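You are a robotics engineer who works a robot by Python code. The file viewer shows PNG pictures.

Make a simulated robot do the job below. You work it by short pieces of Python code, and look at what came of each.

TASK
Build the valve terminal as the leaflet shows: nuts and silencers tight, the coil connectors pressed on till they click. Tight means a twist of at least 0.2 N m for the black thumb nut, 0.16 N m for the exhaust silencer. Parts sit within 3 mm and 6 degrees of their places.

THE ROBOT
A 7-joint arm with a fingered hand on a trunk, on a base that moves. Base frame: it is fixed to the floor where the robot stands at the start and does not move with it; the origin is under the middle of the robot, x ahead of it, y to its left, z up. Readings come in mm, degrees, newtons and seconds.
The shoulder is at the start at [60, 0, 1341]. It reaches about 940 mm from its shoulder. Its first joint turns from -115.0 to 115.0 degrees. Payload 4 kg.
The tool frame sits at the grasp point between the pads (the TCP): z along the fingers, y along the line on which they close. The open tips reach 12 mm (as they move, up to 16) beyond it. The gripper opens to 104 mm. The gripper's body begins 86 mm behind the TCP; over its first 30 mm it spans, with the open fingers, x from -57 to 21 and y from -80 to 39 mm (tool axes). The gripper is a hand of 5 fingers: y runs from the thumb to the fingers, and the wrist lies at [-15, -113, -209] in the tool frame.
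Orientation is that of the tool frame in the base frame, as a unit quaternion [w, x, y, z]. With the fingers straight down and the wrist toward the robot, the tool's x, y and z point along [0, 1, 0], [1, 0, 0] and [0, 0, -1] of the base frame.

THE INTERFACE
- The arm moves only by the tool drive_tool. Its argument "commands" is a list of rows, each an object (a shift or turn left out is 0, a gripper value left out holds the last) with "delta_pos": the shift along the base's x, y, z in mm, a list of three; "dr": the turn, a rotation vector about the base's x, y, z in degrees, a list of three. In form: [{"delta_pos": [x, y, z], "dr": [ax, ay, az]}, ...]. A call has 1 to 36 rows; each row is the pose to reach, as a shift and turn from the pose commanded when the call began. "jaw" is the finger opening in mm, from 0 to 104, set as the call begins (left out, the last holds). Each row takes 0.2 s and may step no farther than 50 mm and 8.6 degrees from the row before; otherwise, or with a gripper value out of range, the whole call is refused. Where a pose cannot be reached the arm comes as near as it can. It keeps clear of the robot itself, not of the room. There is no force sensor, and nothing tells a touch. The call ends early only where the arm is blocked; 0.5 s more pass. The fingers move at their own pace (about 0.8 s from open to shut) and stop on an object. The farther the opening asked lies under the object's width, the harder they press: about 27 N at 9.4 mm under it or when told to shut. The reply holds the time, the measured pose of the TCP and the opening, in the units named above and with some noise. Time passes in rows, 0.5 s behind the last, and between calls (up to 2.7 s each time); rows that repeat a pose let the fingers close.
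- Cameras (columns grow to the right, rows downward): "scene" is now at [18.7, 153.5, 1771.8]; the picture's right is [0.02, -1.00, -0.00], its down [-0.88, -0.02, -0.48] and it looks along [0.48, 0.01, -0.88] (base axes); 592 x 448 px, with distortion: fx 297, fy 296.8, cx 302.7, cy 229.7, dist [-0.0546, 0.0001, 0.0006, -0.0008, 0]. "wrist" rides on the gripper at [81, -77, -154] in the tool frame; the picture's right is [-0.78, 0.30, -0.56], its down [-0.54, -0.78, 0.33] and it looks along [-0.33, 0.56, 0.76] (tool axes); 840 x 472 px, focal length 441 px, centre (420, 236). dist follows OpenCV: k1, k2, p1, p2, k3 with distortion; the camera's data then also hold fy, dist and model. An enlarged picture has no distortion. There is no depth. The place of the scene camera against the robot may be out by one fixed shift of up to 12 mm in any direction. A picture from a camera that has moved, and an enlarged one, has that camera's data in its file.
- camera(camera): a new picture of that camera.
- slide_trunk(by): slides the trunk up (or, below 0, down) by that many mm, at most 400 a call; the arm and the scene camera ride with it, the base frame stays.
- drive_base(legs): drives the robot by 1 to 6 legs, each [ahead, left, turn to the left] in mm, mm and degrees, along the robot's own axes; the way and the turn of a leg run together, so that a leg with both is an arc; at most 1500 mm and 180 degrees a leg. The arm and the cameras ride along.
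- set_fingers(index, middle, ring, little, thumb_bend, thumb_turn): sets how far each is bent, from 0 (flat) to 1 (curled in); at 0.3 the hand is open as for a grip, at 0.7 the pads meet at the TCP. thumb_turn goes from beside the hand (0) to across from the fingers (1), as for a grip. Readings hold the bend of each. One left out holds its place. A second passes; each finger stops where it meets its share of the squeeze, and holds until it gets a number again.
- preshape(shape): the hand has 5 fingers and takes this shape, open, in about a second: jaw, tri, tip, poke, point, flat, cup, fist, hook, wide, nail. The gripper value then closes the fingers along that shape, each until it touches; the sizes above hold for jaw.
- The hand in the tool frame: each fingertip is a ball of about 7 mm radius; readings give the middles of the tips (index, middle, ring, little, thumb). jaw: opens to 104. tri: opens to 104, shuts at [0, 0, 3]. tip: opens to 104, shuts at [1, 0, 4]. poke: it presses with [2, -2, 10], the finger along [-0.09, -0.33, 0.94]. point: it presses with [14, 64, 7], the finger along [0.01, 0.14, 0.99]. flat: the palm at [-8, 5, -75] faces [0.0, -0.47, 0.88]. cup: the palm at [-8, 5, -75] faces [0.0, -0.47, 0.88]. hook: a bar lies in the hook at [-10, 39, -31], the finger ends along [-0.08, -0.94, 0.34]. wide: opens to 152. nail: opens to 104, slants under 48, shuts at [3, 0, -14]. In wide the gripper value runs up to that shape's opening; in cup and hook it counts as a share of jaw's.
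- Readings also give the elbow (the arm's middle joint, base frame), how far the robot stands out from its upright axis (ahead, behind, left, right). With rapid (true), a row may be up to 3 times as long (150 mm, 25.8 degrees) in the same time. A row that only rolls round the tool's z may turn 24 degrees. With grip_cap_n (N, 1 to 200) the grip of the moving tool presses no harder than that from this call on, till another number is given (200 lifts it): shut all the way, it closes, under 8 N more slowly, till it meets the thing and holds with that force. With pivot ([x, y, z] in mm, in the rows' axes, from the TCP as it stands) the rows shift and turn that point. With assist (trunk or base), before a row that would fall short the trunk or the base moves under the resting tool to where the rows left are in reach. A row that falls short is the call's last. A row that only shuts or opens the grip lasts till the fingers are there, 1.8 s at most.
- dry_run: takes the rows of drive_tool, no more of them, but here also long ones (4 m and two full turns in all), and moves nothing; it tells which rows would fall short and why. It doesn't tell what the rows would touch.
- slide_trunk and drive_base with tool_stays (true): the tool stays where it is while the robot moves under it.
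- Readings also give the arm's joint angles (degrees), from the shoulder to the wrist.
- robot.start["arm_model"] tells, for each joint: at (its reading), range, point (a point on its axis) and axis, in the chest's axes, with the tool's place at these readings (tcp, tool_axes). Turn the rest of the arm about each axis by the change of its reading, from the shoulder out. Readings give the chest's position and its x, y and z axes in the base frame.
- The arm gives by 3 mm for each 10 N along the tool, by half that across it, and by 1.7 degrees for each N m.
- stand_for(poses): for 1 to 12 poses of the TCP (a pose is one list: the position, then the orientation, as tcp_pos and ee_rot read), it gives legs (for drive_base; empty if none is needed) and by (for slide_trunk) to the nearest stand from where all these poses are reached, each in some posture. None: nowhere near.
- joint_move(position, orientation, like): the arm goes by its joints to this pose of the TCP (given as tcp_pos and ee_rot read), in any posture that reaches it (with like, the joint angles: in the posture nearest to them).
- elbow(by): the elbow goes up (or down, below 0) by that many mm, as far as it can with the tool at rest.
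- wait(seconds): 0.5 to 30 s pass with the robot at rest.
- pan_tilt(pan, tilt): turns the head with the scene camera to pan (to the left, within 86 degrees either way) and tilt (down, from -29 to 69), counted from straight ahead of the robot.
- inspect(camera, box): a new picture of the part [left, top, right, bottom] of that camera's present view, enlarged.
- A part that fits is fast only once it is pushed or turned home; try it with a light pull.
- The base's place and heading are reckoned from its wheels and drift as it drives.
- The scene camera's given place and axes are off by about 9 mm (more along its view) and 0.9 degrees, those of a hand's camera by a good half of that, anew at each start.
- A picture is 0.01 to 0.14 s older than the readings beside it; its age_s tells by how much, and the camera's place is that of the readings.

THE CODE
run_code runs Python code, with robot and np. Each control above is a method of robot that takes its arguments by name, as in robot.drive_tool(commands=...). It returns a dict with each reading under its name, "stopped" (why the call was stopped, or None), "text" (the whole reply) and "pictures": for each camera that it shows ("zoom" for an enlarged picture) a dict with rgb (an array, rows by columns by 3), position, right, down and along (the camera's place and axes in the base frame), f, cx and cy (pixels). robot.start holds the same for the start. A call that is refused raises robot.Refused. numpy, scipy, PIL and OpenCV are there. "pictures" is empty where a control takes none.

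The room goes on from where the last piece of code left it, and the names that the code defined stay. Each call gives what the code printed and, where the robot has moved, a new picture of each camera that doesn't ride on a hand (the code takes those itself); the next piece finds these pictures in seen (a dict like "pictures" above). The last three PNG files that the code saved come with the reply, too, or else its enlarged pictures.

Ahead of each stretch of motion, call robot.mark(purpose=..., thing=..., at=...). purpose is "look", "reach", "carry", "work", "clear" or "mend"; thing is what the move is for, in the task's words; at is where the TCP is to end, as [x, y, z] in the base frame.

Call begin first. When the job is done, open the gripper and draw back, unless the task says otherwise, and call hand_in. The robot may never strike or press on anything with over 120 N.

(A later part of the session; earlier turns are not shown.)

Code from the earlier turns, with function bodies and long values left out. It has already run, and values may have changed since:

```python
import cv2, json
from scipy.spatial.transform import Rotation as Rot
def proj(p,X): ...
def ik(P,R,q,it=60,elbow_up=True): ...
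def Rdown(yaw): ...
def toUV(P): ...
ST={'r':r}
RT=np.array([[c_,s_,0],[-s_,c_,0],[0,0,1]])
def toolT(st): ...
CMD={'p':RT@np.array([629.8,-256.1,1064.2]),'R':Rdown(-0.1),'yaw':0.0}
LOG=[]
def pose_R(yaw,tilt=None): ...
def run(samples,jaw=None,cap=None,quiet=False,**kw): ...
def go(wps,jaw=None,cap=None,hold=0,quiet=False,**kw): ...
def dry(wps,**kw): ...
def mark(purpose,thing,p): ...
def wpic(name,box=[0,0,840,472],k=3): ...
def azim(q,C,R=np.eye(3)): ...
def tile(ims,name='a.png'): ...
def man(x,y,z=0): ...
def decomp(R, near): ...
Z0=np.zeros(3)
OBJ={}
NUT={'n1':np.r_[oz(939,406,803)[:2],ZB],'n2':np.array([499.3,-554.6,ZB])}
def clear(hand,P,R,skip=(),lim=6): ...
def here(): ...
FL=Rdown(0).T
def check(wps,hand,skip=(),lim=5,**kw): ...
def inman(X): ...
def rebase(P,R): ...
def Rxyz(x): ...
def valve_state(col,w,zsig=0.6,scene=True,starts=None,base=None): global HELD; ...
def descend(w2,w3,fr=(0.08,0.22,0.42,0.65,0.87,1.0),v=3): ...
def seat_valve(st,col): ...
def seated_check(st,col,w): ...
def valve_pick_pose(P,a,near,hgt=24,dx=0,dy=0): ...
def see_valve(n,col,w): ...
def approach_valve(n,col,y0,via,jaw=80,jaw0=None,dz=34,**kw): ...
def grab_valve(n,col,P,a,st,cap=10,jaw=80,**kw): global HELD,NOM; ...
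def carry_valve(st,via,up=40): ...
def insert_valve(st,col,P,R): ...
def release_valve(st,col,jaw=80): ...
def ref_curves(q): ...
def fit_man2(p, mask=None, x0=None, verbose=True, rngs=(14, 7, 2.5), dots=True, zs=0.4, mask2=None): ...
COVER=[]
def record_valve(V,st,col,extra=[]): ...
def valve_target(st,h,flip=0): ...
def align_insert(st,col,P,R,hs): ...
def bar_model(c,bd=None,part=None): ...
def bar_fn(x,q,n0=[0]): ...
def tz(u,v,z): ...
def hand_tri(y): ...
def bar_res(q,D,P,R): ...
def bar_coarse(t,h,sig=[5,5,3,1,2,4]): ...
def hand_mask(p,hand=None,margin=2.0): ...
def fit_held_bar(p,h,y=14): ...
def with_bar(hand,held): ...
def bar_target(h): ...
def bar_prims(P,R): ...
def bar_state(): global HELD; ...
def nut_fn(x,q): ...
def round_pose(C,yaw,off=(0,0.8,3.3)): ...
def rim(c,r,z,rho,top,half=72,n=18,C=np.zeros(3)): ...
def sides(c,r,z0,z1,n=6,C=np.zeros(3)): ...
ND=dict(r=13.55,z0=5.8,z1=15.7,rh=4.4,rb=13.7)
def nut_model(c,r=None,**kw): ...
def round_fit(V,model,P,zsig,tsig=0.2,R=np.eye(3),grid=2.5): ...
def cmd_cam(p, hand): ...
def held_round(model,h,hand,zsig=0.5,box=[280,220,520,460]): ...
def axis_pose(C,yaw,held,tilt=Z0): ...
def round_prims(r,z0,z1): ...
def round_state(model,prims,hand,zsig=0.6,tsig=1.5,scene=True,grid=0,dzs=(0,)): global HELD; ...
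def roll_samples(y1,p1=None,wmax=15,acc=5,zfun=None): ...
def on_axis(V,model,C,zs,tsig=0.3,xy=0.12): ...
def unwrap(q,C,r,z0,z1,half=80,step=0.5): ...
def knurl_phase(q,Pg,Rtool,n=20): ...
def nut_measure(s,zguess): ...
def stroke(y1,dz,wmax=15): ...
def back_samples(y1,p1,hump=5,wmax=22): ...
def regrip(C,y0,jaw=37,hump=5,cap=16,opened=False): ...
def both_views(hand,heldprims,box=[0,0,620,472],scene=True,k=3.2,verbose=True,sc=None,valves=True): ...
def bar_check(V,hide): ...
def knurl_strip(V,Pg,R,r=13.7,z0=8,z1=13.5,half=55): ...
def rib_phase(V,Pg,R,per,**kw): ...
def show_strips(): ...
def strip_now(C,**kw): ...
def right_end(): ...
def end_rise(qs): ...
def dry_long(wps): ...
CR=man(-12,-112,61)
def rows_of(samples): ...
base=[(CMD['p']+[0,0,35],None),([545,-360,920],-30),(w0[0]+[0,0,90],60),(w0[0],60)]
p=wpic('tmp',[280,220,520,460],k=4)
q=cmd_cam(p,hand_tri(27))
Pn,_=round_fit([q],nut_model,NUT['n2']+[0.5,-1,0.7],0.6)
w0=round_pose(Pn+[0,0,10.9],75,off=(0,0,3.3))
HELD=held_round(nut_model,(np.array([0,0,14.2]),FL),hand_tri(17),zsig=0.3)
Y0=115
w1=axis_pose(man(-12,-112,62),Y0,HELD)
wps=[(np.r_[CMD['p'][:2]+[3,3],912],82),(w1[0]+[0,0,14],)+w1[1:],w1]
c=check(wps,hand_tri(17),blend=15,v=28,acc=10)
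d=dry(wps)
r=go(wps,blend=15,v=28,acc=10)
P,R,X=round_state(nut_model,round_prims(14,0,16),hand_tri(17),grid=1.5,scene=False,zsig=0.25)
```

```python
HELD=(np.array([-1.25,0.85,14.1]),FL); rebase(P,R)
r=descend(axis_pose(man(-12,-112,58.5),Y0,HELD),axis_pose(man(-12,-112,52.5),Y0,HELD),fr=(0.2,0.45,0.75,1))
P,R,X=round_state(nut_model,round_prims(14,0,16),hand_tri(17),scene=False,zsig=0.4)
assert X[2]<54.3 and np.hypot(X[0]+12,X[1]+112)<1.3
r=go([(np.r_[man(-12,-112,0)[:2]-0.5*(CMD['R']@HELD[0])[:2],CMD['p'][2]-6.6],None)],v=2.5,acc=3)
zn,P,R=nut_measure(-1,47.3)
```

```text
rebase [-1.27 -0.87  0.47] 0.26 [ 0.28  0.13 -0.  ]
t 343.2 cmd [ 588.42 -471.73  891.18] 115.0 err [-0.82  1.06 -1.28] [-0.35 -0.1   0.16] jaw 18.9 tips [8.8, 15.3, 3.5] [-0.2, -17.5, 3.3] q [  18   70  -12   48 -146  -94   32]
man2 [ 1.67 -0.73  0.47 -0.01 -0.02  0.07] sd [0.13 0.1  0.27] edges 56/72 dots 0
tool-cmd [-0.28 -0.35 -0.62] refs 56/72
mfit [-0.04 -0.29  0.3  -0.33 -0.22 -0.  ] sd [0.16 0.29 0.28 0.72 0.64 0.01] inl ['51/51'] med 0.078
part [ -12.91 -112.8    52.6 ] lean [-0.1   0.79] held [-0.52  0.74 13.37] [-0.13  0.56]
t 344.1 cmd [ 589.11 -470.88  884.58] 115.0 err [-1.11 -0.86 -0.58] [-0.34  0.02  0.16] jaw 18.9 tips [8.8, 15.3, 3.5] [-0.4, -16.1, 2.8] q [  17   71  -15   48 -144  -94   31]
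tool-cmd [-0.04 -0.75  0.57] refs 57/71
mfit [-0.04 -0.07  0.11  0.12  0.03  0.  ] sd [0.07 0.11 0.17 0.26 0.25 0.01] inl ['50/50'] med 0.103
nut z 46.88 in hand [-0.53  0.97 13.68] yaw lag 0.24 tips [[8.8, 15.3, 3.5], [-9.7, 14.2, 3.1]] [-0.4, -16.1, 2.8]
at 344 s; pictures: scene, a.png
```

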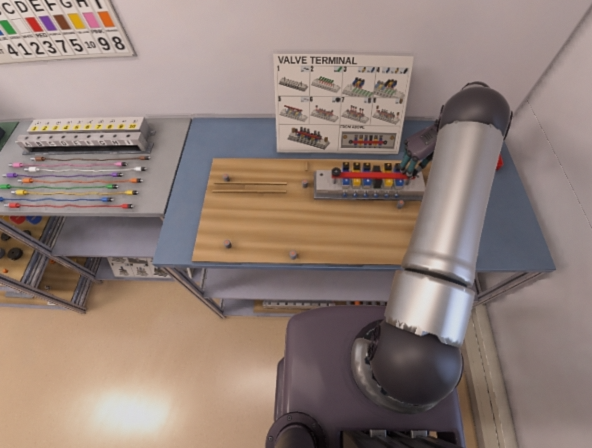

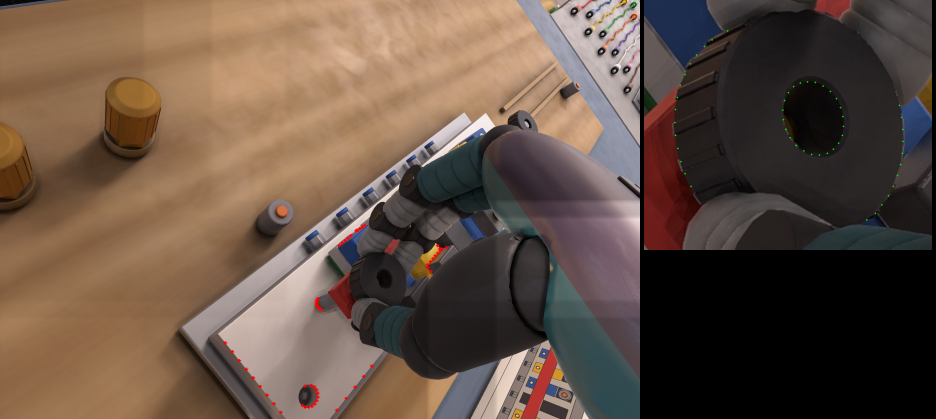

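```python
mark('work','thumb nut',man(-12,-112,57))
s=roll_samples(-170,np.r_[man(-12,-112,0)[:2],CMD['p'][2]-1.1]); d=robot.dry_run(commands=rows_of(s))['text'].split('fingertips at')[0]; print(d); assert 'every' in d
r=run(s); print(r['elbow']); z_=zn
zn,P,R=nut_measure(-1,zn-1); ims=[ST['im_w']]
assert z_-zn>0.5
for i in range(2):
    regrip(man(-12,-112,zn+14.6),115); stroke(-170,1.1); z_=zn; zn,P,R=nut_measure(-1,zn-1)
    assert z_-zn>0.5
tile(ims+[ST['crop']])
```

```text
every row is in reach

t 348.8 cmd [ 589.19 -470.43  883.48] -170.0 err [-1.36 -0.62  0.12] [-0.29  0.22 -0.48] jaw 17.0 tips [9.1, 15.2, 3.7] [1.0, -17.1, 3.3] q [  1  74 -28  44  11  98 152]
[506.2, -62.7, 1236.0]
tool-cmd [0.44 0.87 0.49] refs 75/102
mfit [ 0.03 -0.06  0.06 -0.07  0.04  0.  ] sd [0.1  0.08 0.17 0.25 0.26 0.01] inl ['49/49'] med 0.090
nut z 45.97 in hand [ 0.82  0.49 13.43] yaw lag -0.35 tips [[9.1, 15.2, 3.7], [-8.8, 13.9, 3.0]] [1.0, -17.1, 3.3]
t 361.1 cmd [ 589.19 -470.43  884.05] -170.0 err [-1.49 -0.65 -1.65] [0.19 0.13 0.03] jaw 18.8 tips [8.5, 14.1, 3.7] [0.8, -17.9, 1.8] q [  1  74 -28  45  11  98 151]
tool-cmd [ 0.15 -0.37  0.07] refs 72/110
mfit [ 0.04 -0.04  0.08 -0.    0.11 -0.  ] sd [0.1  0.09 0.17 0.24 0.26 0.01] inl ['48/48'] med 0.088
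nut z 45.47 in hand [-0.37 -0.08 14.07] yaw lag -0.04 tips [[8.5, 14.1, 3.7], [-9.3, 13.7, 2.8]] [0.8, -17.9, 1.8]
Traceback (most recent call last):
  File "code128", line 9, in <module>
    assert z_-zn>0.5
           ^^^^^^^^^
AssertionError
at 361 s; pictures: scene, 1578_zoom.png, 1579_zoom.png, 1580_zoom.png
```

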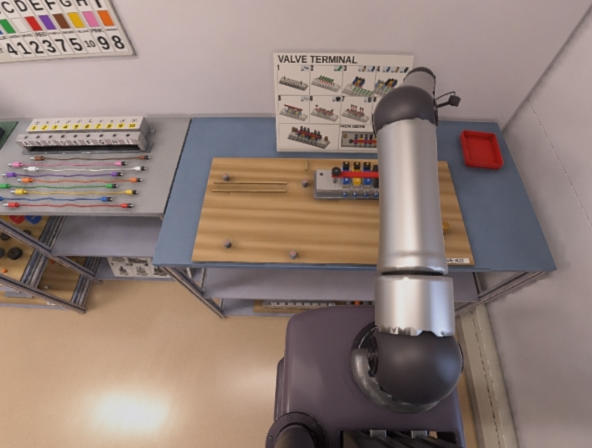

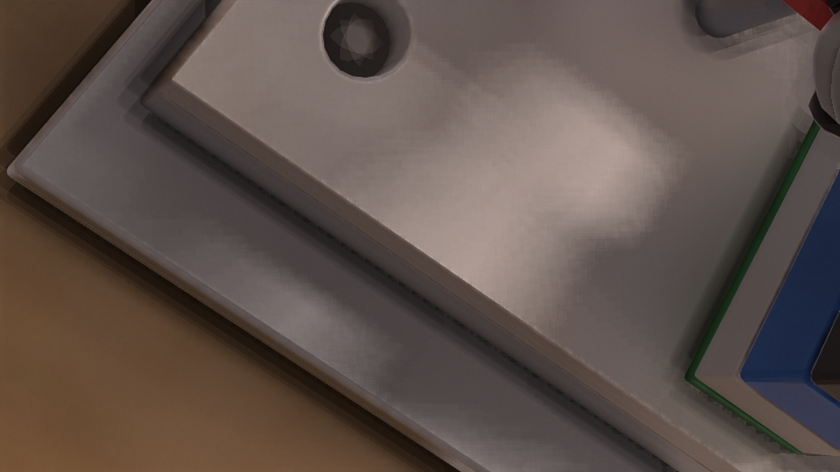

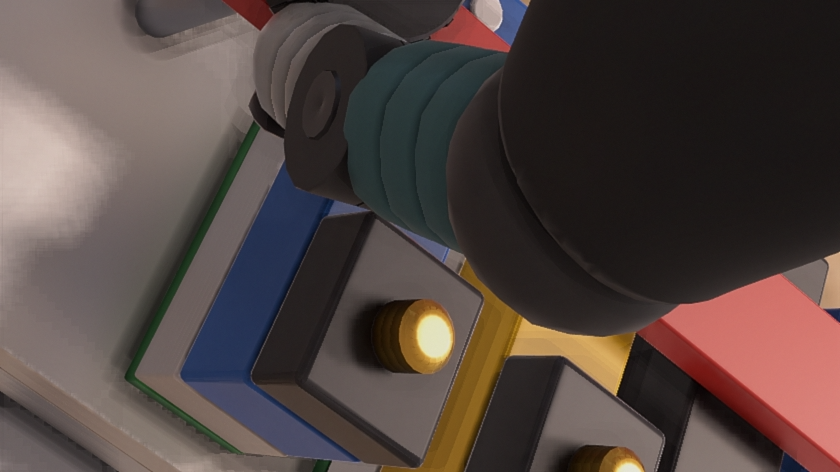

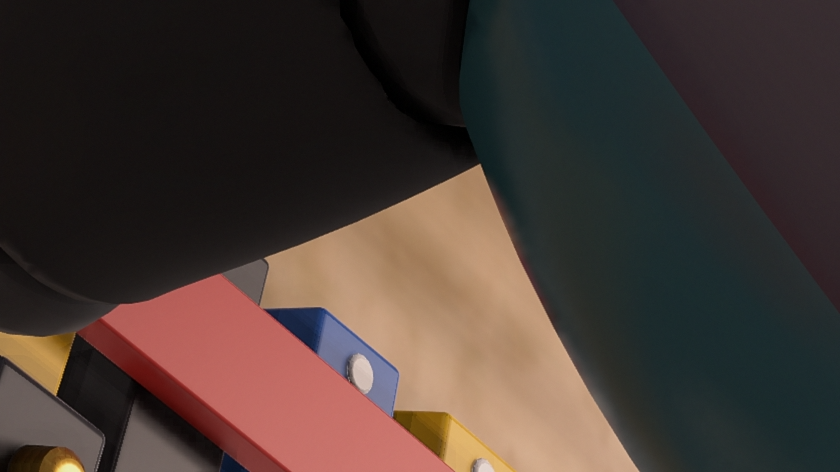

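```python
print(CMD)
zn,P,R=nut_measure(-1,45.0)
print(zn,P)
```

```text
{'p': array([ 589.19, -470.43,  884.05]), 'R': array([[ 0.17, -0.98,  0.  ],
       [-0.98, -0.17,  0.  ],
       [ 0.  ,  0.  , -1.  ]]), 'yaw': np.float64(-170.0), 'tilt': array([0., 0., 0.])}
tool-cmd [ 0.16 -0.37  0.06] refs 74/109
mfit [ 0.04 -0.04  0.08  0.    0.11 -0.  ] sd [0.1  0.09 0.17 0.24 0.26 0.01] inl ['48/48'] med 0.083
nut z 45.46 in hand [-0.37 -0.08 14.07] yaw lag -0.04 tips [[8.5, 14.1, 3.7], [-9.3, 13.7, 2.8]] [0.8, -17.9, 1.8]
45.459524519835206 [ 589.35 -470.79  884.11]
at 361 s; pictures: 1595_zoom.png, 1596_zoom.png, 1597_zoom.png
```

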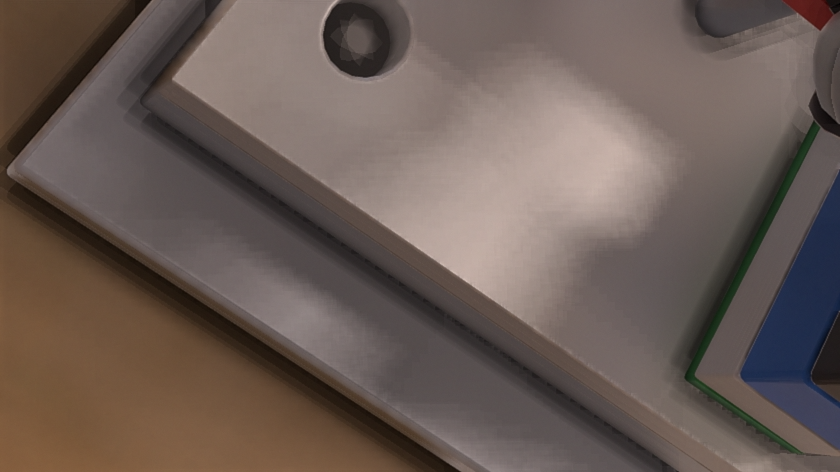

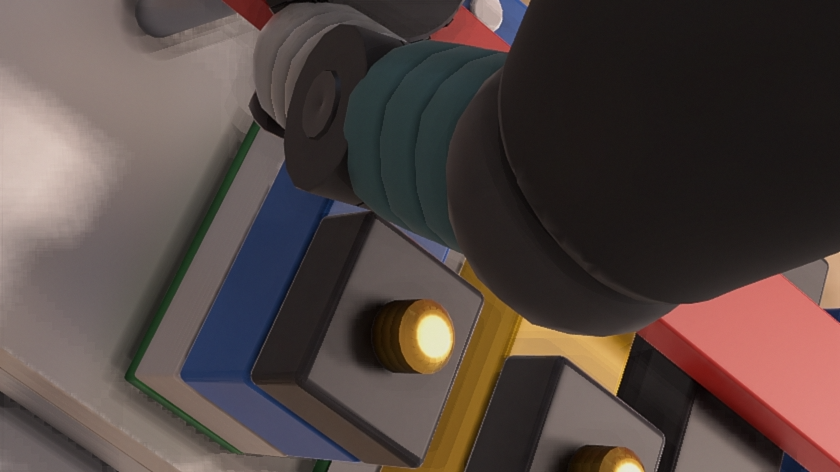

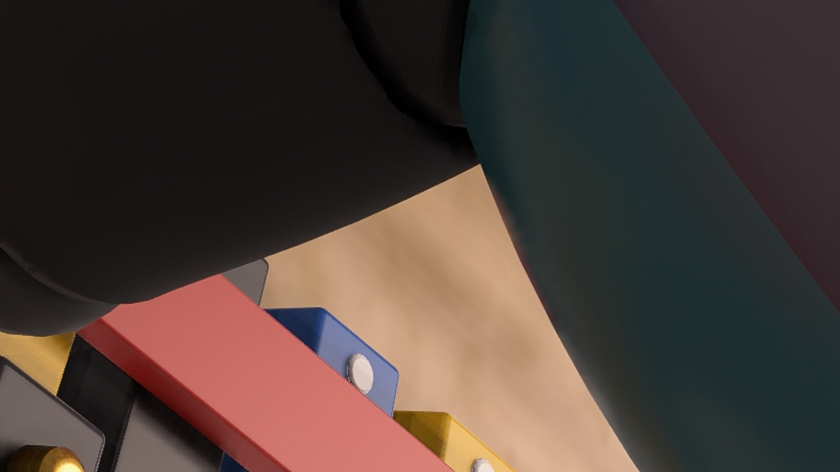

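```python
mark('work','black thumb nut',man(-12,-112,56))
zn=45.3
regrip(man(-12,-112,zn+14.6),115); stroke(-170,1.1); zn,P,R=nut_measure(-1,zn-1)
tile([ST['crop']])
```

```text
t 373.6 cmd [ 589.19 -470.43  883.38] -170.0 err [-0.35  0.64 -2.08] [-0.16  0.03 -0.07] jaw 18.7 tips [9.4, 15.1, 3.8] [-1.7, -18.0, 1.9] q [  0  75 -30  45  13  98 150]
tool-cmd [ 0.82  0.64 -0.3 ] refs 62/106
mfit [ 0.03 -0.03  0.06 -0.01  0.06 -0.  ] sd [0.1  0.08 0.17 0.24 0.26 0.01] inl ['52/52'] med 0.069
nut z 44.28 in hand [ 0.47  0.8  14.22] yaw lag -0.00 tips [[9.4, 15.1, 3.8], [-9.6, 14.6, 2.5]] [-1.7, -18.0, 1.9]
at 374 s; pictures: scene, a.png
```

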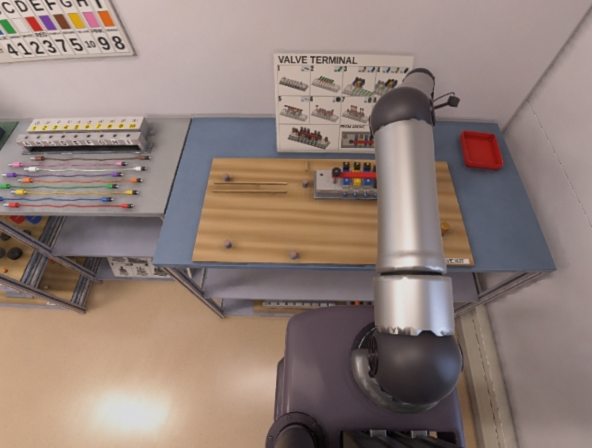

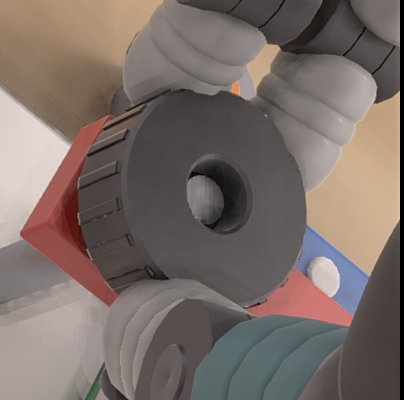

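```python
for i in range(2):
    regrip(man(-12,-112,zn+14.6),115); stroke(-170,1.0); z2,P,R=nut_measure(-1,zn-1)
    assert abs(z2-(zn-1))<0.7
    zn=0.5*(z2+zn-1)
print(zn)
tile([ST['crop']])
```

```text
t 386.2 cmd [ 589.19 -470.43  882.47] -170.0 err [-1.05 -0.69 -2.57] [-0.16  0.03 -0.23] jaw 17.8 tips [8.6, 15.0, 3.4] [-0.3, -18.1, 2.4] q [  0  75 -31  44  14  98 150]
tool-cmd [ 0.46 -0.12 -0.52] refs 65/108
mfit [ 0.04 -0.03  0.05 -0.01  0.01  0.  ] sd [0.1  0.08 0.17 0.25 0.26 0.01] inl ['52/52'] med 0.122
nut z 43.42 in hand [-0.18  0.33 13.95] yaw lag -0.18 tips [[8.6, 15.0, 3.4], [-8.6, 15.2, 4.5]] [-0.3, -18.1, 2.4]
t 398.8 cmd [ 589.19 -470.43  881.53] -170.0 err [-0.6  -2.84 -2.13] [ 0.25  0.03 -0.07] jaw 16.9 tips [9.1, 13.7, 3.8] [0.1, -17.8, 3.3] q [  0  75 -31  44  14  98 150]
tool-cmd [ 0.14 -0.98 -0.1 ] refs 59/112
mfit [ 0.02 -0.02  0.03 -0.07  0.    0.  ] sd [0.1  0.08 0.16 0.24 0.26 0.01] inl ['51/51'] med 0.077
nut z 42.69 in hand [-0.89 -0.09 14.16] yaw lag -0.08 tips [[9.1, 13.7, 3.8], [-9.6, 15.0, 3.9]] [0.1, -17.8, 3.3]
42.52150232484188
at 399 s; pictures: scene, a.png
```

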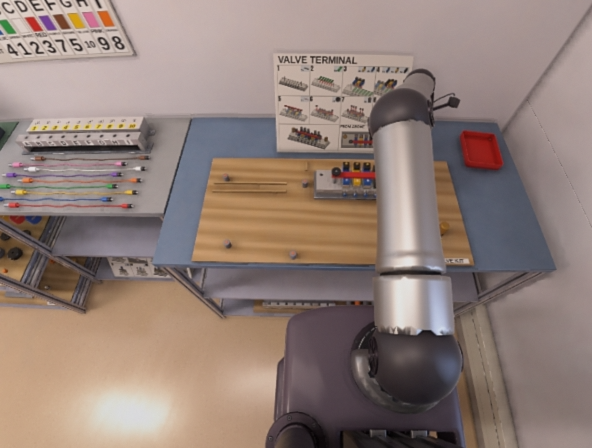

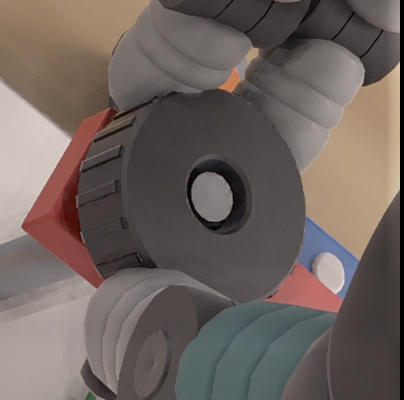

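```python
def yawlag(n=12):
    ys=[];tp=[]
    for i in range(n):
        r=robot.camera(camera='wrist'); P_,R_=toolT(r); ys.append(np.degrees(Rot.from_matrix(R_@CMD['R'].T).as_rotvec())); tp.append(r['fingertips'])
    ys=np.array(ys); tp=np.mean(tp,0)
    print('rot err mean',ys.mean(0).round(3),'se',(ys.std(0)/np.sqrt(n)).round(3),'tips',tp[0].round(1),tp[1].round(1),tp[4].round(1),'t',r['time_s']); return ys.mean(0)[2]
yawlag()
regrip(man(-12,-112,zn+14.6),130,cap=27); stroke(-60,0.66); yawlag()
zn,P,R=nut_measure(-1,41.9)
STR=[]; strip_now(man(-12,-112,zn))
```

```text
Traceback (most recent call last):
  File "code132", line 7, in <module>
    yawlag()
    ~~~~~~^^
  File "code132", line 4, in yawlag
    r=robot.camera(camera='wrist'); P_,R_=toolT(r); ys.append(np.degrees(Rot.from_matrix(R_@CMD['R'].T).as_rotvec())); tp.append(r['fingertips'])
                                          ~~~~~^^^
  File "code13", line 12, in toolT
    w,x,y,z=st['ee_rot']; return RT@np.array(st['tcp_pos']),RT@Rot.from_quat([x,y,z,w]).as_matrix()
            ~~^^^^^^^^^^
KeyError: 'ee_rot'
at 399 s; pictures: none, as the robot has not moved
```

```python
r=robot.camera(camera='wrist'); print(r.keys()); print(r['text'])
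for i in range(4):
    r=robot.camera(camera='wrist'); p=r['pictures']['wrist']; print(p['position'],p['right'],p.get('age_s'))
print(ST['r']['text'])
tile([ST['crop']])
```

```text
dict_keys(['stopped', 'text', 'taken', 'pictures'])
taken
[ 858.9 -107.4 1033.8] [-0.73  0.39  0.56] 0.022
[ 858.9 -107.4 1033.8] [-0.73  0.39  0.56] 0.022
[ 858.9 -107.4 1033.8] [-0.73  0.39  0.56] 0.022
[ 858.9 -107.4 1033.8] [-0.73  0.39  0.56] 0.022
time_s: 398.8
tcp_pos: [748.8, -98.6, 879.4]
ee_rot: [-0.001, 0.911, -0.413, -0.002]
gripper_width: 16.9
shape: tri
bend: [0.66, 0.64, 1.0, 1.0, 0.61, 1.0]
fingertips: [[9.1, 13.7, 3.8], [-9.6, 15.0, 3.9], [-25.3, -5.3, -65.0], [-37.6, -5.7, -69.9], [0.1, -17.8, 3.3]]
joint angles: [-0.3, 75.3, -31.1, 44.5, 13.8, 98.3, 149.7]
elbow: [502.9, -59.2, 1230.2]
joints allow a turn about the tool's z of: [30.0, -360.0]
trunk travel left (down, up): [-721.0, 269.0]
robot x, y, heading: [168.0, -267.2, 31.3]
stands out: [759.0, 276.0, 276.0, 276.0]
chest position: [165.6, -264.6, 1141.8]
chest axes: [[0.8556, 0.5176, -0.0024], [-0.5176, 0.8556, 0.0003], [0.0022, 0.001, 1.0]]
head pan, tilt: [1.1, 61.4]
at 399 s; pictures: a.png
```

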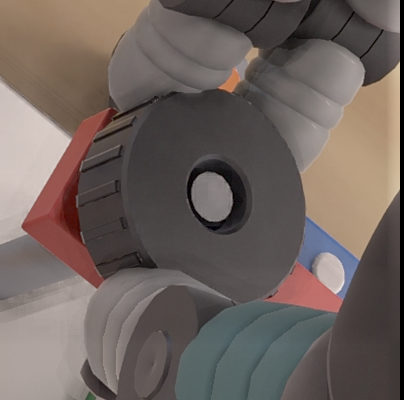

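```python
regrip(man(-12,-112,zn+14.6),130,cap=27); stroke(-60,0.66)
zn,P,R=nut_measure(-1,41.9)
STR=[]; strip_now(man(-12,-112,zn))
```

```text
t 410.4 cmd [ 589.19 -470.43  881.04] -60.0 err [-8.57 -9.22 -1.94] [-0.22  0.58 -0.79] jaw 5.6 tips [2.3, 10.6, 3.6] [-4.2, -0.8, -1.3] q [-12  52 -29  98 -33  17  89]
tool-cmd [ 0.38 -0.23  0.77] refs 24/28
mfit [-0.01  0.   -0.04 -0.03  0.    0.  ] sd [0.09 0.12 0.22 0.29 0.27 0.01] inl ['10/10'] med 0.090
nut z 39.81 in hand [ 0.05 -0.33 17.43] yaw lag -0.86 tips [[2.3, 10.6, 3.6], [-9.8, 5.0, 2.3]] [-4.2, -0.8, -1.3]
at 410 s; pictures: scene, a.png
```

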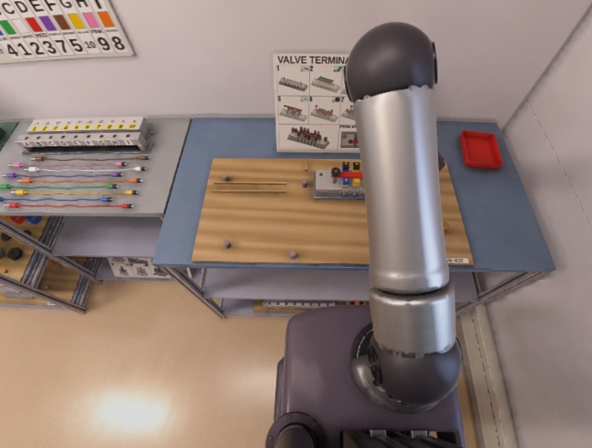

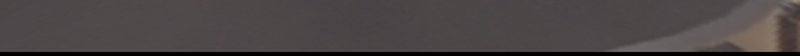

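```python
print(ST['r']['text'])
p=wpic('tmp',[0,0,840,472],k=2)
im=(255*(p['rgb']/255.)**0.6).astype(np.uint8)
from PIL import Image
Image.fromarray(im).save('w.png')
for L in LOG[-4:]: print(L[0],L[1],L[3]-L[1],np.degrees(Rot.from_matrix(L[4]@L[2].T).as_rotvec()),L[5],L[6])
```

```text
time_s: 410.4
tcp_pos: [745.3, -108.2, 879.1]
ee_rot: [0.002, 0.864, 0.504, -0.005]
gripper_width: 5.6
shape: tri
bend: [0.68, 0.71, 1.0, 1.0, 0.69, 1.0]
fingertips: [[2.3, 10.6, 3.6], [-9.8, 5.0, 2.3], [-24.1, -4.6, -64.9], [-36.9, -5.1, -71.6], [-4.2, -0.8, -1.3]]
joint angles: [-12.2, 51.8, -28.6, 97.5, -33.4, 16.6, 88.8]
elbow: [415.4, -48.7, 1359.2]
joints allow a turn about the tool's z of: [140.0, -360.0]
trunk travel left (down, up): [-721.0, 269.0]
robot x, y, heading: [168.2, -267.3, 31.3]
stands out: [620.0, 276.0, 276.0, 276.0]
chest position: [165.3, -266.3, 1141.3]
chest axes: [[0.8558, 0.5174, -0.0013], [-0.5174, 0.8558, 0.0012], [0.0017, -0.0003, 1.0]]
head pan, tilt: [1.1, 61.4]
400.5 [ 589.19 -470.43  881.53] [-2.22 -1.27 -2.03] [ 0.32 -0.06  0.13] 37.4 [[7.6, 25.8, 3.6], [-8.2, 26.1, 4.4], [-25.5, -7.3, -55.9], [-35.7, -8.3, -61.9], [0.3, -26.7, 3.1]]
404.9 [ 589.19 -470.43  881.7 ] [-2.31 -1.8  -2.4 ] [-0.11 -0.12  0.15] 37.4 [[7.6, 25.8, 3.6], [-8.0, 24.4, 4.3], [-25.1, -7.0, -55.8], [-35.7, -8.3, -61.9], [0.3, -26.7, 3.1]]
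406.6 [ 589.19 -470.43  881.7 ] [-2.12 -1.68 -2.6 ] [-0.11 -0.12  0.15] 16.8 [[10.5, 15.6, 3.6], [-8.3, 13.4, 4.4], [-23.4, -7.2, -62.1], [-36.4, -6.3, -67.2], [0.6, -18.0, 3.0]]
410.4 [ 589.19 -470.43  881.04] [-8.57 -9.22 -1.94] [-0.22  0.58 -0.79] 5.6 [[2.3, 10.6, 3.6], [-9.8, 5.0, 2.3], [-24.1, -4.6, -64.9], [-36.9, -5.1, -71.6], [-4.2, -0.8, -1.3]]
at 410 s; pictures: w.png
```

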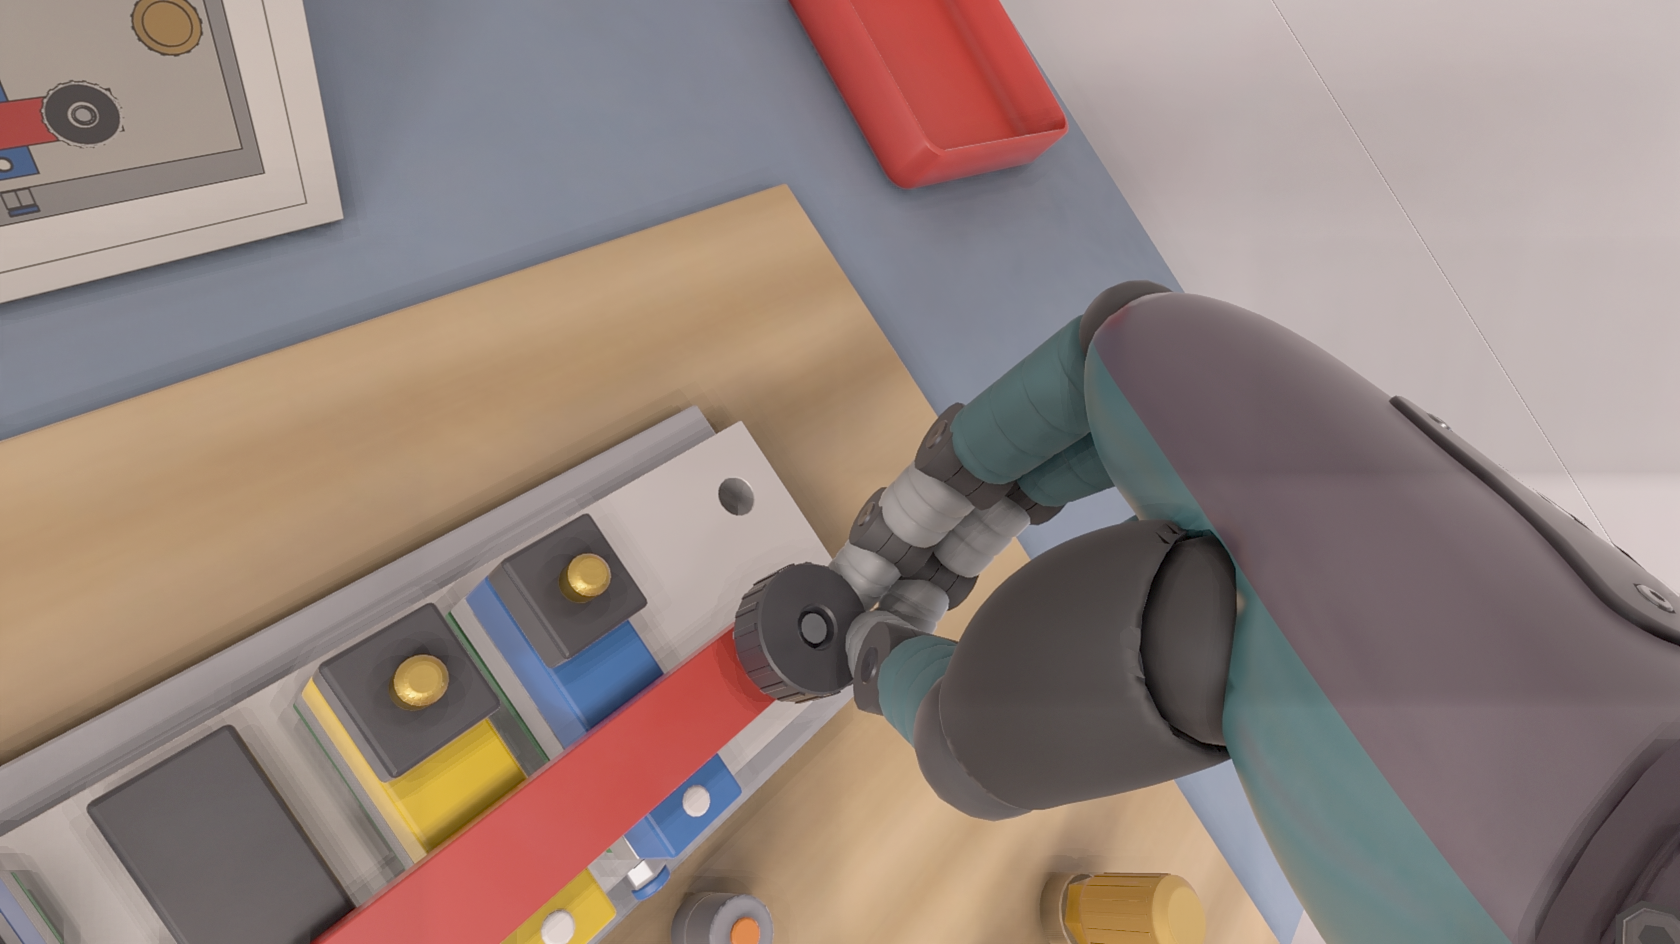

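```python
mark('mend','black thumb nut',CMD['p'])
run([here()]*2,jaw=37,cap=200)
def nut_look(s,zguess,y=26,box=[0,0,720,472]):
    V,P,R=both_views(hand_tri(y),lambda P,R:[('cyl',man(-12,112*s,zguess+8),0,(14,8))],box=box,k=3.5,scene=False,verbose=False); ST['V']=V
    Pg,Rg=on_axis(V,nut_model,man(-12,112*s,zguess),(-2,0,2)); yaw,tl=decomp(R,CMD['yaw'])
    print('nut z %.2f'%inman(Pg)[2],'in hand',R.T@(Pg-P),'yaw lag %.2f'%(yaw-CMD['yaw']),'tips',ST['r']['fingertips'][:2],ST['r']['fingertips'][4])
    c=proj(V[0],Pg+[0,0,12])[0].astype(int); im=V[0]['rgb'][c[1]-200:c[1]+200,c[0]-200:c[0]+200]; ST['crop']=(255*(im/255.)**0.6).astype(np.uint8)
    return inman(Pg)[2],P,R
zn,P,R=nut_look(-1,41.8)
tile([ST['im_w'],ST['crop']])
```

```text
t 412.2 cmd [ 589.19 -470.43  881.04] -60.0 err [-2.26  0.4  -1.94] [0.   0.11 0.19] jaw 36.3 tips [8.6, 25.9, 4.0] [-0.2, -26.4, 3.3] q [-13  52 -28  97 -34  16  89]
tool-cmd [-1.21  1.2  -1.36] refs 138/203
mfit [ 0.01  0.08  0.09 -0.09 -0.06  0.  ] sd [0.06 0.1  0.14 0.24 0.25 0.01] inl ['77/77'] med 0.080
nut z 41.93 in hand [ 0.46  1.43 13.17] yaw lag 0.18 tips [[8.6, 25.9, 4.0], [-9.7, 25.8, 3.1]] [-0.2, -26.4, 3.3]
at 412 s; pictures: scene, a.png
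```

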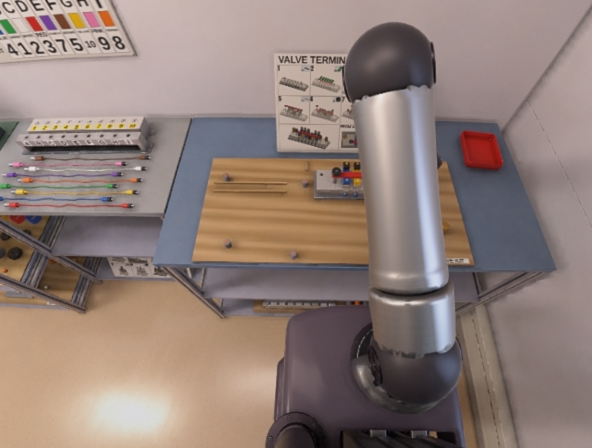

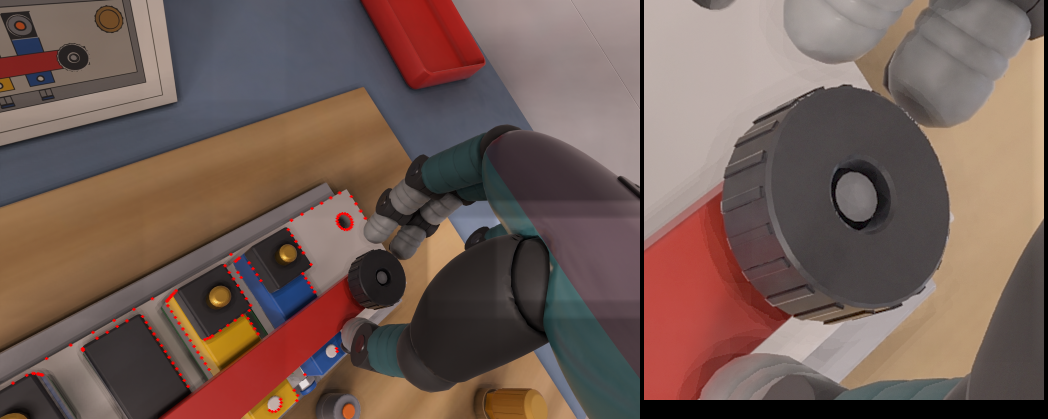

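```python
from scipy.ndimage import gaussian_filter1d as gf1
TW=[]
def twist_state(s,zn,y=17):
    V,P,R=both_views(hand_tri(y),lambda P,R:[('cyl',man(-12,112*s,zn+8),0,(14,8))],box=[0,0,720,472],k=3.5,scene=False,verbose=False); ST['V']=V
    Pg,Rg=on_axis(V,nut_model,man(-12,112*s,zn),(0,)); yaw,tl=decomp(R,CMD['yaw'])
    im,th=unwrap(V[0],Pg,13.7,8,13.5,half=50,step=0.25); g=im.astype(float).mean(2).mean(0); g=np.log(g+5); h=g-gf1(g,16); w=np.hanning(len(h))
    ph=[np.sum(w*h*np.exp(-1j*np.radians(th)*20*k)) for k in (1,2,3)]
    f=np.array(ST['r']['fingertips']); Pr,Rr=toolT(ST['r'])
    d=dict(yaw=CMD['yaw'],lag=yaw-CMD['yaw'],th=th,h=h,ph=ph,z=inman(Pg)[2],P=P,R=R,im=im,V=V); 
    msg=''
    if TW:
        o=TW[-1]; sh=np.arange(-14,4.01,0.25); cc=[]
        for a in sh:
            t2=(th-a-o['th'][0]+180)%360-180+o['th'][0]; t2=(th-a-o['th'][0])%360+o['th'][0]; hh=np.interp(t2,o['th'],o['h'],left=0,right=0); cc.append(np.sum(w*h*hh)/np.sqrt(np.sum(w*h*h)*np.sum(w*hh*hh)+1e-12))
        msg='hand %.1f nut %.2f (cc %.2f)'%(CMD['yaw']-o['yaw'],sh[np.argmax(cc)],max(cc))
    TW.append(d)
    print('yaw %.0f lag %.2f rep %.2f | z %.2f inhand'%(CMD['yaw'],d['lag'],np.degrees(Rot.from_matrix(Rr@CMD['R'].T).as_rotvec())[2],d['z']),(R.T@(Pg-P)).round(1),'| tips',f[0],f[1],f[4],'|',msg)
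    c=proj(V[0],Pg+[0,0,12])[0].astype(int); im=V[0]['rgb'][c[1]-200:c[1]+200,c[0]-200:c[0]+200]; d['crop']=(255*(im/255.)**0.6).astype(np.uint8)
    return d
d=twist_state(-1,41.9,26)
mark('work','black thumb nut',CMD['p']+[0,0,-1])
run([np.r_[CMD['p']+[0.5,-0.5,-1],CMD['yaw'],0,0,0]]*4,jaw=0,cap=18,quiet=True); d=twist_state(-1,41.9)
def step(a):
    n=int(np.ceil(abs(a)/5)); run([np.r_[CMD['p'],CMD['yaw']+a*(i+1)/n,0,0,0] for i in range(n)],quiet=True)
step(-10); d=twist_state(-1,41.9)
tile([t['crop'] for t in TW])
```

```text
tool-cmd [-1.21  1.2  -1.37] refs 134/203
mfit [ 0.01  0.08  0.09 -0.09 -0.05  0.  ] sd [0.06 0.1  0.14 0.24 0.25 0.01] inl ['77/77'] med 0.079
yaw -60 lag 0.18 rep 0.19 | z 41.93 inhand [ 0.5  1.4 13.2] | tips [ 8.6 25.9  4. ] [-9.7 25.8  3.1] [ -0.2 -26.4   3.3] | 
tool-cmd [-0.78  1.03 -1.31] refs 145/212
mfit [-0.    0.02 -0.01  0.06 -0.07 -0.  ] sd [0.07 0.11 0.16 0.26 0.25 0.01] inl ['50/50'] med 0.101
yaw -60 lag 0.22 rep 0.19 | z 41.57 inhand [-0.1  0.5 12.6] | tips [ 8.6 13.2  3.7] [-7.6 12.5  3.9] [ -0.5 -14.7   2.6] | hand 0.0 nut 0.00 (cc 0.45)
tool-cmd [ 0.35  1.49 -1.42] refs 135/191
mfit [-0.01  0.05  0.01  0.   -0.1   0.  ] sd [0.08 0.11 0.16 0.26 0.25 0.01] inl ['49/49'] med 0.093
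yaw -70 lag 0.13 rep 0.14 | z 41.71 inhand [-1.1  0.5 12.3] | tips [ 9.  12.2  4.3] [-8.4 13.8  3.7] [ -2.4 -15.3   2.8] | hand -10.0 nut -4.75 (cc 0.44)
at 415 s; pictures: scene, a.png
```

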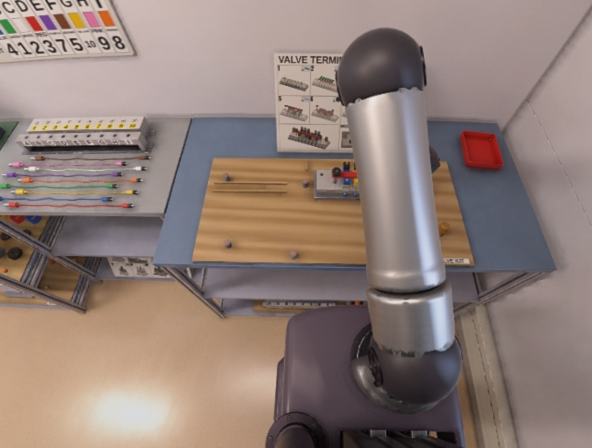

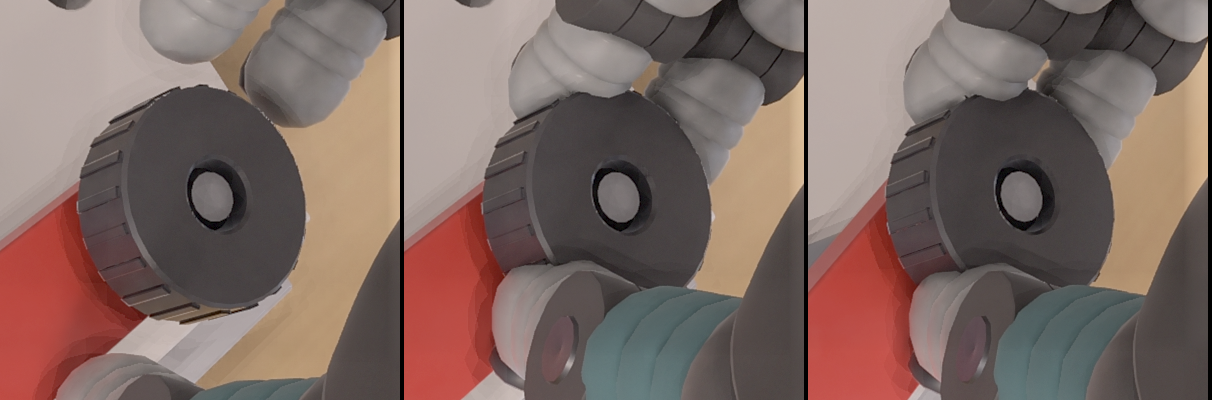

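```python
print(ND)
def world_strips(ds,s,zn,half=60,z0=6,z1=15):
    a0=azim(ds[0]['V'][0],man(-12,112*s,zn)); am=a0+0.5*((azim(ds[-1]['V'][0],man(-12,112*s,zn))-a0+180)%360-180); out=[]
    for d in ds:
        q=d['V'][0]; C=man(-12,112*s,zn); th=np.radians(np.arange(am-half,am+half,0.125)); zs=np.linspace(z1,z0,70)
        X=C+np.stack([13.7*np.cos(th)[None,:]+0*zs[:,None],13.7*np.sin(th)[None,:]+0*zs[:,None],zs[:,None]+0*th[None,:]],-1)
        uv=proj(q,X.reshape(-1,3)).reshape(len(zs),len(th),2).astype(np.float32); im=cv2.remap(q['rgb'],uv[...,0],uv[...,1],cv2.INTER_CUBIC).astype(float)
        im=np.clip((im/255)**0.6*1.8-0.25,0,1)*255; im=im.astype(np.uint8).copy(); im[-6:,::40]=255; out.append(np.pad(im,((0,3),(0,0),(0,0))))
    Image.fromarray(np.vstack(out)).save('a.png')
world_strips(TW,-1,41.8)
```

```text
{'r': 13.55, 'z0': 5.8, 'z1': 15.7, 'rh': 4.4, 'rb': 13.7}
at 415 s; pictures: a.png
```

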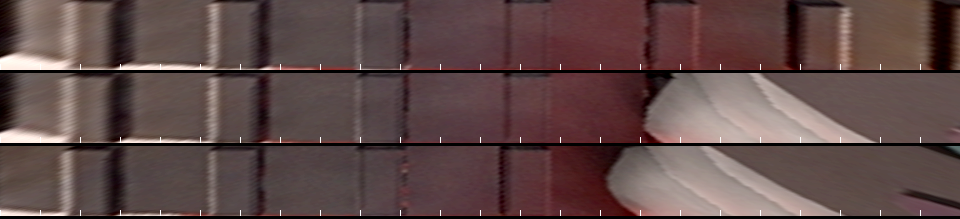

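```python
step(-10); d=twist_state(-1,41.8)
world_strips(TW,-1,41.8)
```

```text
tool-cmd [-0.11  0.78 -1.32] refs 119/171
mfit [ 0.01  0.04  0.03  0.02 -0.05 -0.  ] sd [0.08 0.1  0.16 0.26 0.25 0.01] inl ['49/49'] med 0.110
yaw -80 lag 0.54 rep 0.39 | z 41.61 inhand [-0.5  0.  12.5] | tips [ 9.  12.2  4.3] [-7.8 12.9  4.3] [ -4.1 -14.8   3.8] | hand -10.0 nut -0.25 (cc 0.71)
at 416 s; pictures: scene, a.png
```

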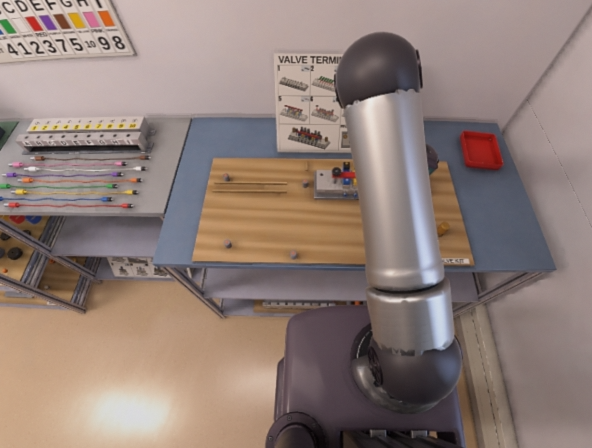

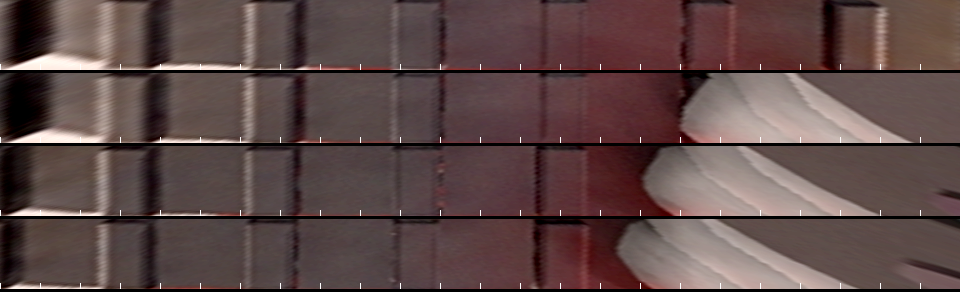

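```python
step(-8); d=twist_state(-1,41.8)
run([here()]*2,jaw=37,cap=200,quiet=True); d=twist_state(-1,41.8,26)
print('spring back',TW[-2]['lag']-TW[-1]['lag'],'deg; rot',np.degrees(Rot.from_matrix(TW[-2]['R']@TW[-1]['R'].T).as_rotvec()),'shift',TW[-1]['R'].T@(TW[-2]['P']-TW[-1]['P']))
world_strips(TW,-1,41.8)
```

```text
tool-cmd [-0.94  0.82 -0.79] refs 106/151
mfit [-0.    0.07  0.04 -0.06 -0.08 -0.  ] sd [0.09 0.09 0.16 0.26 0.25 0.01] inl ['49/49'] med 0.102
yaw -88 lag 0.51 rep 0.53 | z 41.96 inhand [ 0.4  0.2 12.7] | tips [ 9.  12.2  4.3] [-8.3 14.5  3.9] [ -4.4 -15.3   2.3] | hand -8.0 nut -0.25 (cc 0.79)
tool-cmd [-0.78  1.29 -1.32] refs 113/143
mfit [ 0.08  0.09  0.16 -0.12 -0.02  0.  ] sd [0.08 0.08 0.14 0.25 0.24 0.01] inl ['79/79'] med 0.071
yaw -88 lag 0.06 rep 0.05 | z 42.20 inhand [ 0.4  0.5 11.9] | tips [ 9.1 26.1  3.6] [-9.3 25.9  4.2] [ -0.5 -25.5   3.8] | hand 0.0 nut 0.50 (cc 0.89)
spring back 0.45764836369392015 deg; rot [ 0.07 -0.13  0.46] shift [-0.18  0.47 -0.53]
at 418 s; pictures: scene, a.png
```

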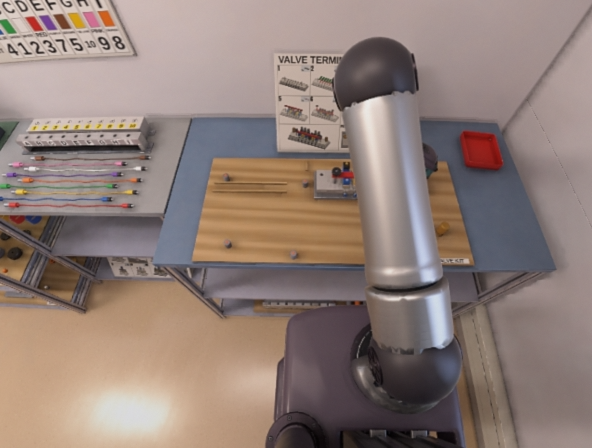

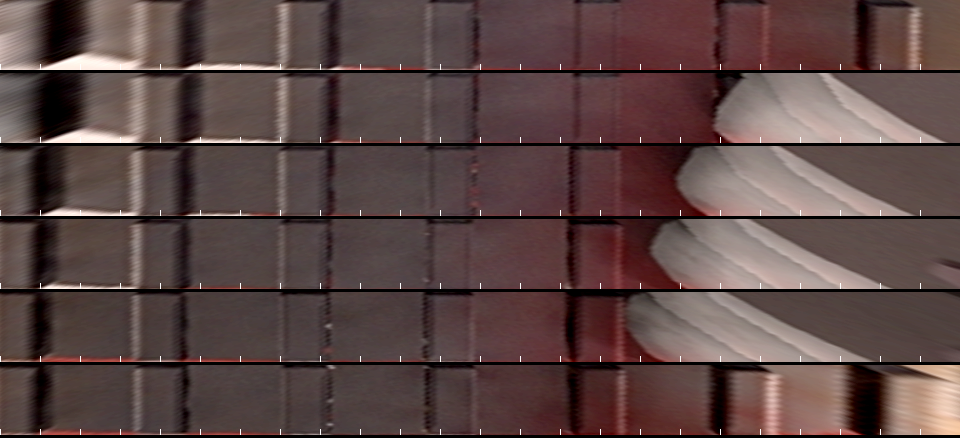

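```python
print(OBJ.keys()); print(OBJ['nL'])
import copy
OBJ['nR']=[(o[0],man(-12,-112,inman(o[1])[2]))+tuple(o[2:]) for o in OBJ['nL']] if isinstance(OBJ['nL'],list) else (OBJ['nL'][0],man(-12,-112,inman(OBJ['nL'][1])[2]))+tuple(OBJ['nL'][2:])
print(OBJ['nR']); print(COVER)
for L in LOG:
    if np.linalg.norm(L[1][:2]-man(-12,112,0)[:2])<4 and L[5]<25: last=L
print(last[0],last[1],man(-12,112,41.8+13.6))
pL=man(-12,112,41.8+13.8)
wps=[(CMD['p']+[0,0,26],-88,Z0),(pL+[0,0,28],-5,Z0),(pL,0,Z0)]
dry(wps); print(check(wps,hand_tri(26),skip=['nL','nR']))
```

```text
dict_keys(['c1', 'c2', 'c3', 'c4', 'c5', 's1', 's2', 'rails', 'man', 'studs', 'g6', 'g5', 'g4', 'g3', 'g2', 'g1', 'v2', 'v3', 'v1', 'v4', 'v5', 'v6', 'bar', 'nL'])
[('cyl', array([ 587.4 , -246.44,  877.08]), 0, (13.8, 5.3))]
[('cyl', array([ 589.19, -470.43,  877.08]), 0, (13.8, 5.3))]
[('box', array([ 588.29, -358.43,  862.58]), np.float64(0.4586734073130998), (9, 124, 4)), ('cyl', array([ 587.4 , -246.44,  874.58]), 0, (14, 8))]
325.6 [ 587.4  -246.44  881.23] [ 587.4  -246.44  879.98]
rows 14 clearance {}
5
at 418 s; pictures: scene
```

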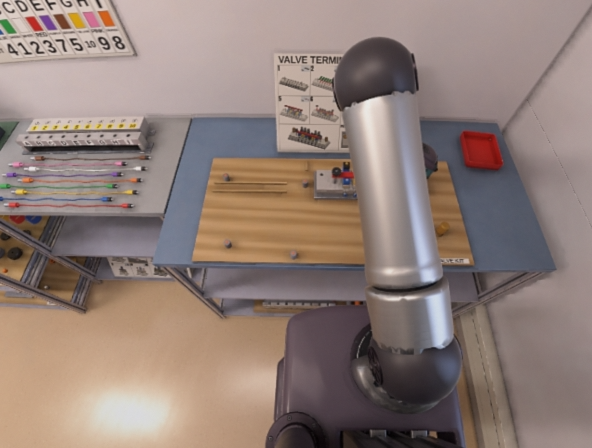

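```python
COVER.append(('cyl',man(-12,-112,50),0,(14,8))); COVER_L=COVER.pop(1)
mark('reach','black thumb nut',pL)
go(wps)
TW=[]; d=twist_state(1,41.8,26); tile([ST['im_w'],d['crop']])
```

```text
t 421.8 cmd [ 587.4  -246.44  880.18] 0.0 err [-1.69 -0.02 -1.98] [-0.17  0.3  -0.12] jaw 38.2 tips [9.1, 26.1, 3.6] [-0.5, -25.5, 3.8] q [-30  48 -28 107 -53 -13  73]
tool-cmd [ 0.72  0.77 -0.56] refs 56/63
mfit [-0.07  0.06  0.13 -0.08 -0.02  0.  ] sd [0.08 0.09 0.15 0.25 0.24 0.01] inl ['82/82'] med 0.094
yaw 0 lag -0.12 rep -0.12 | z 42.00 inhand [-0.6 -0.9 13. ] | tips [ 9.1 26.1  3.6] [-9.3 25.9  4.2] [ -0.5 -25.5   3.8] |
at 422 s; pictures: scene, a.png
```

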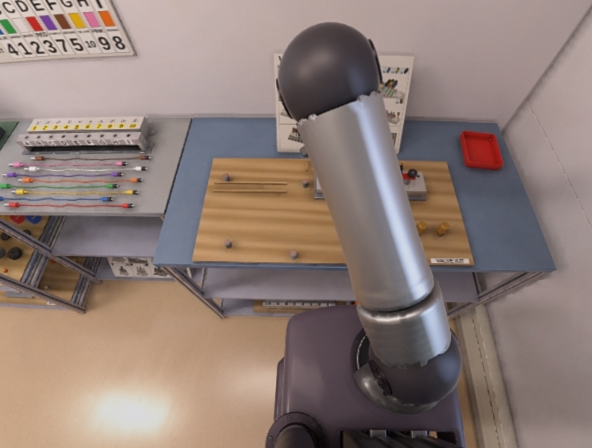

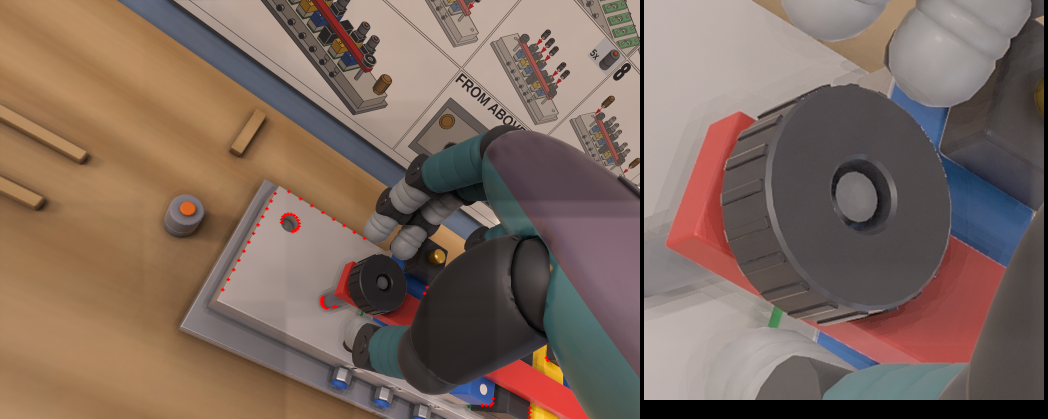

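```python
VC2=TW[0]['V'][0]
mark('work','black thumb nut',CMD['p'])
run([np.r_[CMD['p']+[-1.0,-0.6,-0.3],CMD['yaw'],0,0,0]]*4,jaw=0,cap=18,quiet=True)
step(-24); d=twist_state(1,41.8)
world_strips(TW,1,41.8)
```

```text
tool-cmd [ 0.99  1.35 -1.35] refs 51/52
mfit [-0.07  0.05  0.16 -0.17 -0.09 -0.  ] sd [0.07 0.11 0.17 0.26 0.26 0.01] inl ['50/50'] med 0.100
yaw -24 lag 0.34 rep 0.40 | z 42.04 inhand [-0.7  0.1 11.9] | tips [ 9.2 14.3  4.4] [-9.3 16.1  2.7] [ -3.9 -16.9   2.4] | hand -24.0 nut -1.25 (cc 0.34)
at 425 s; pictures: scene, a.png
```

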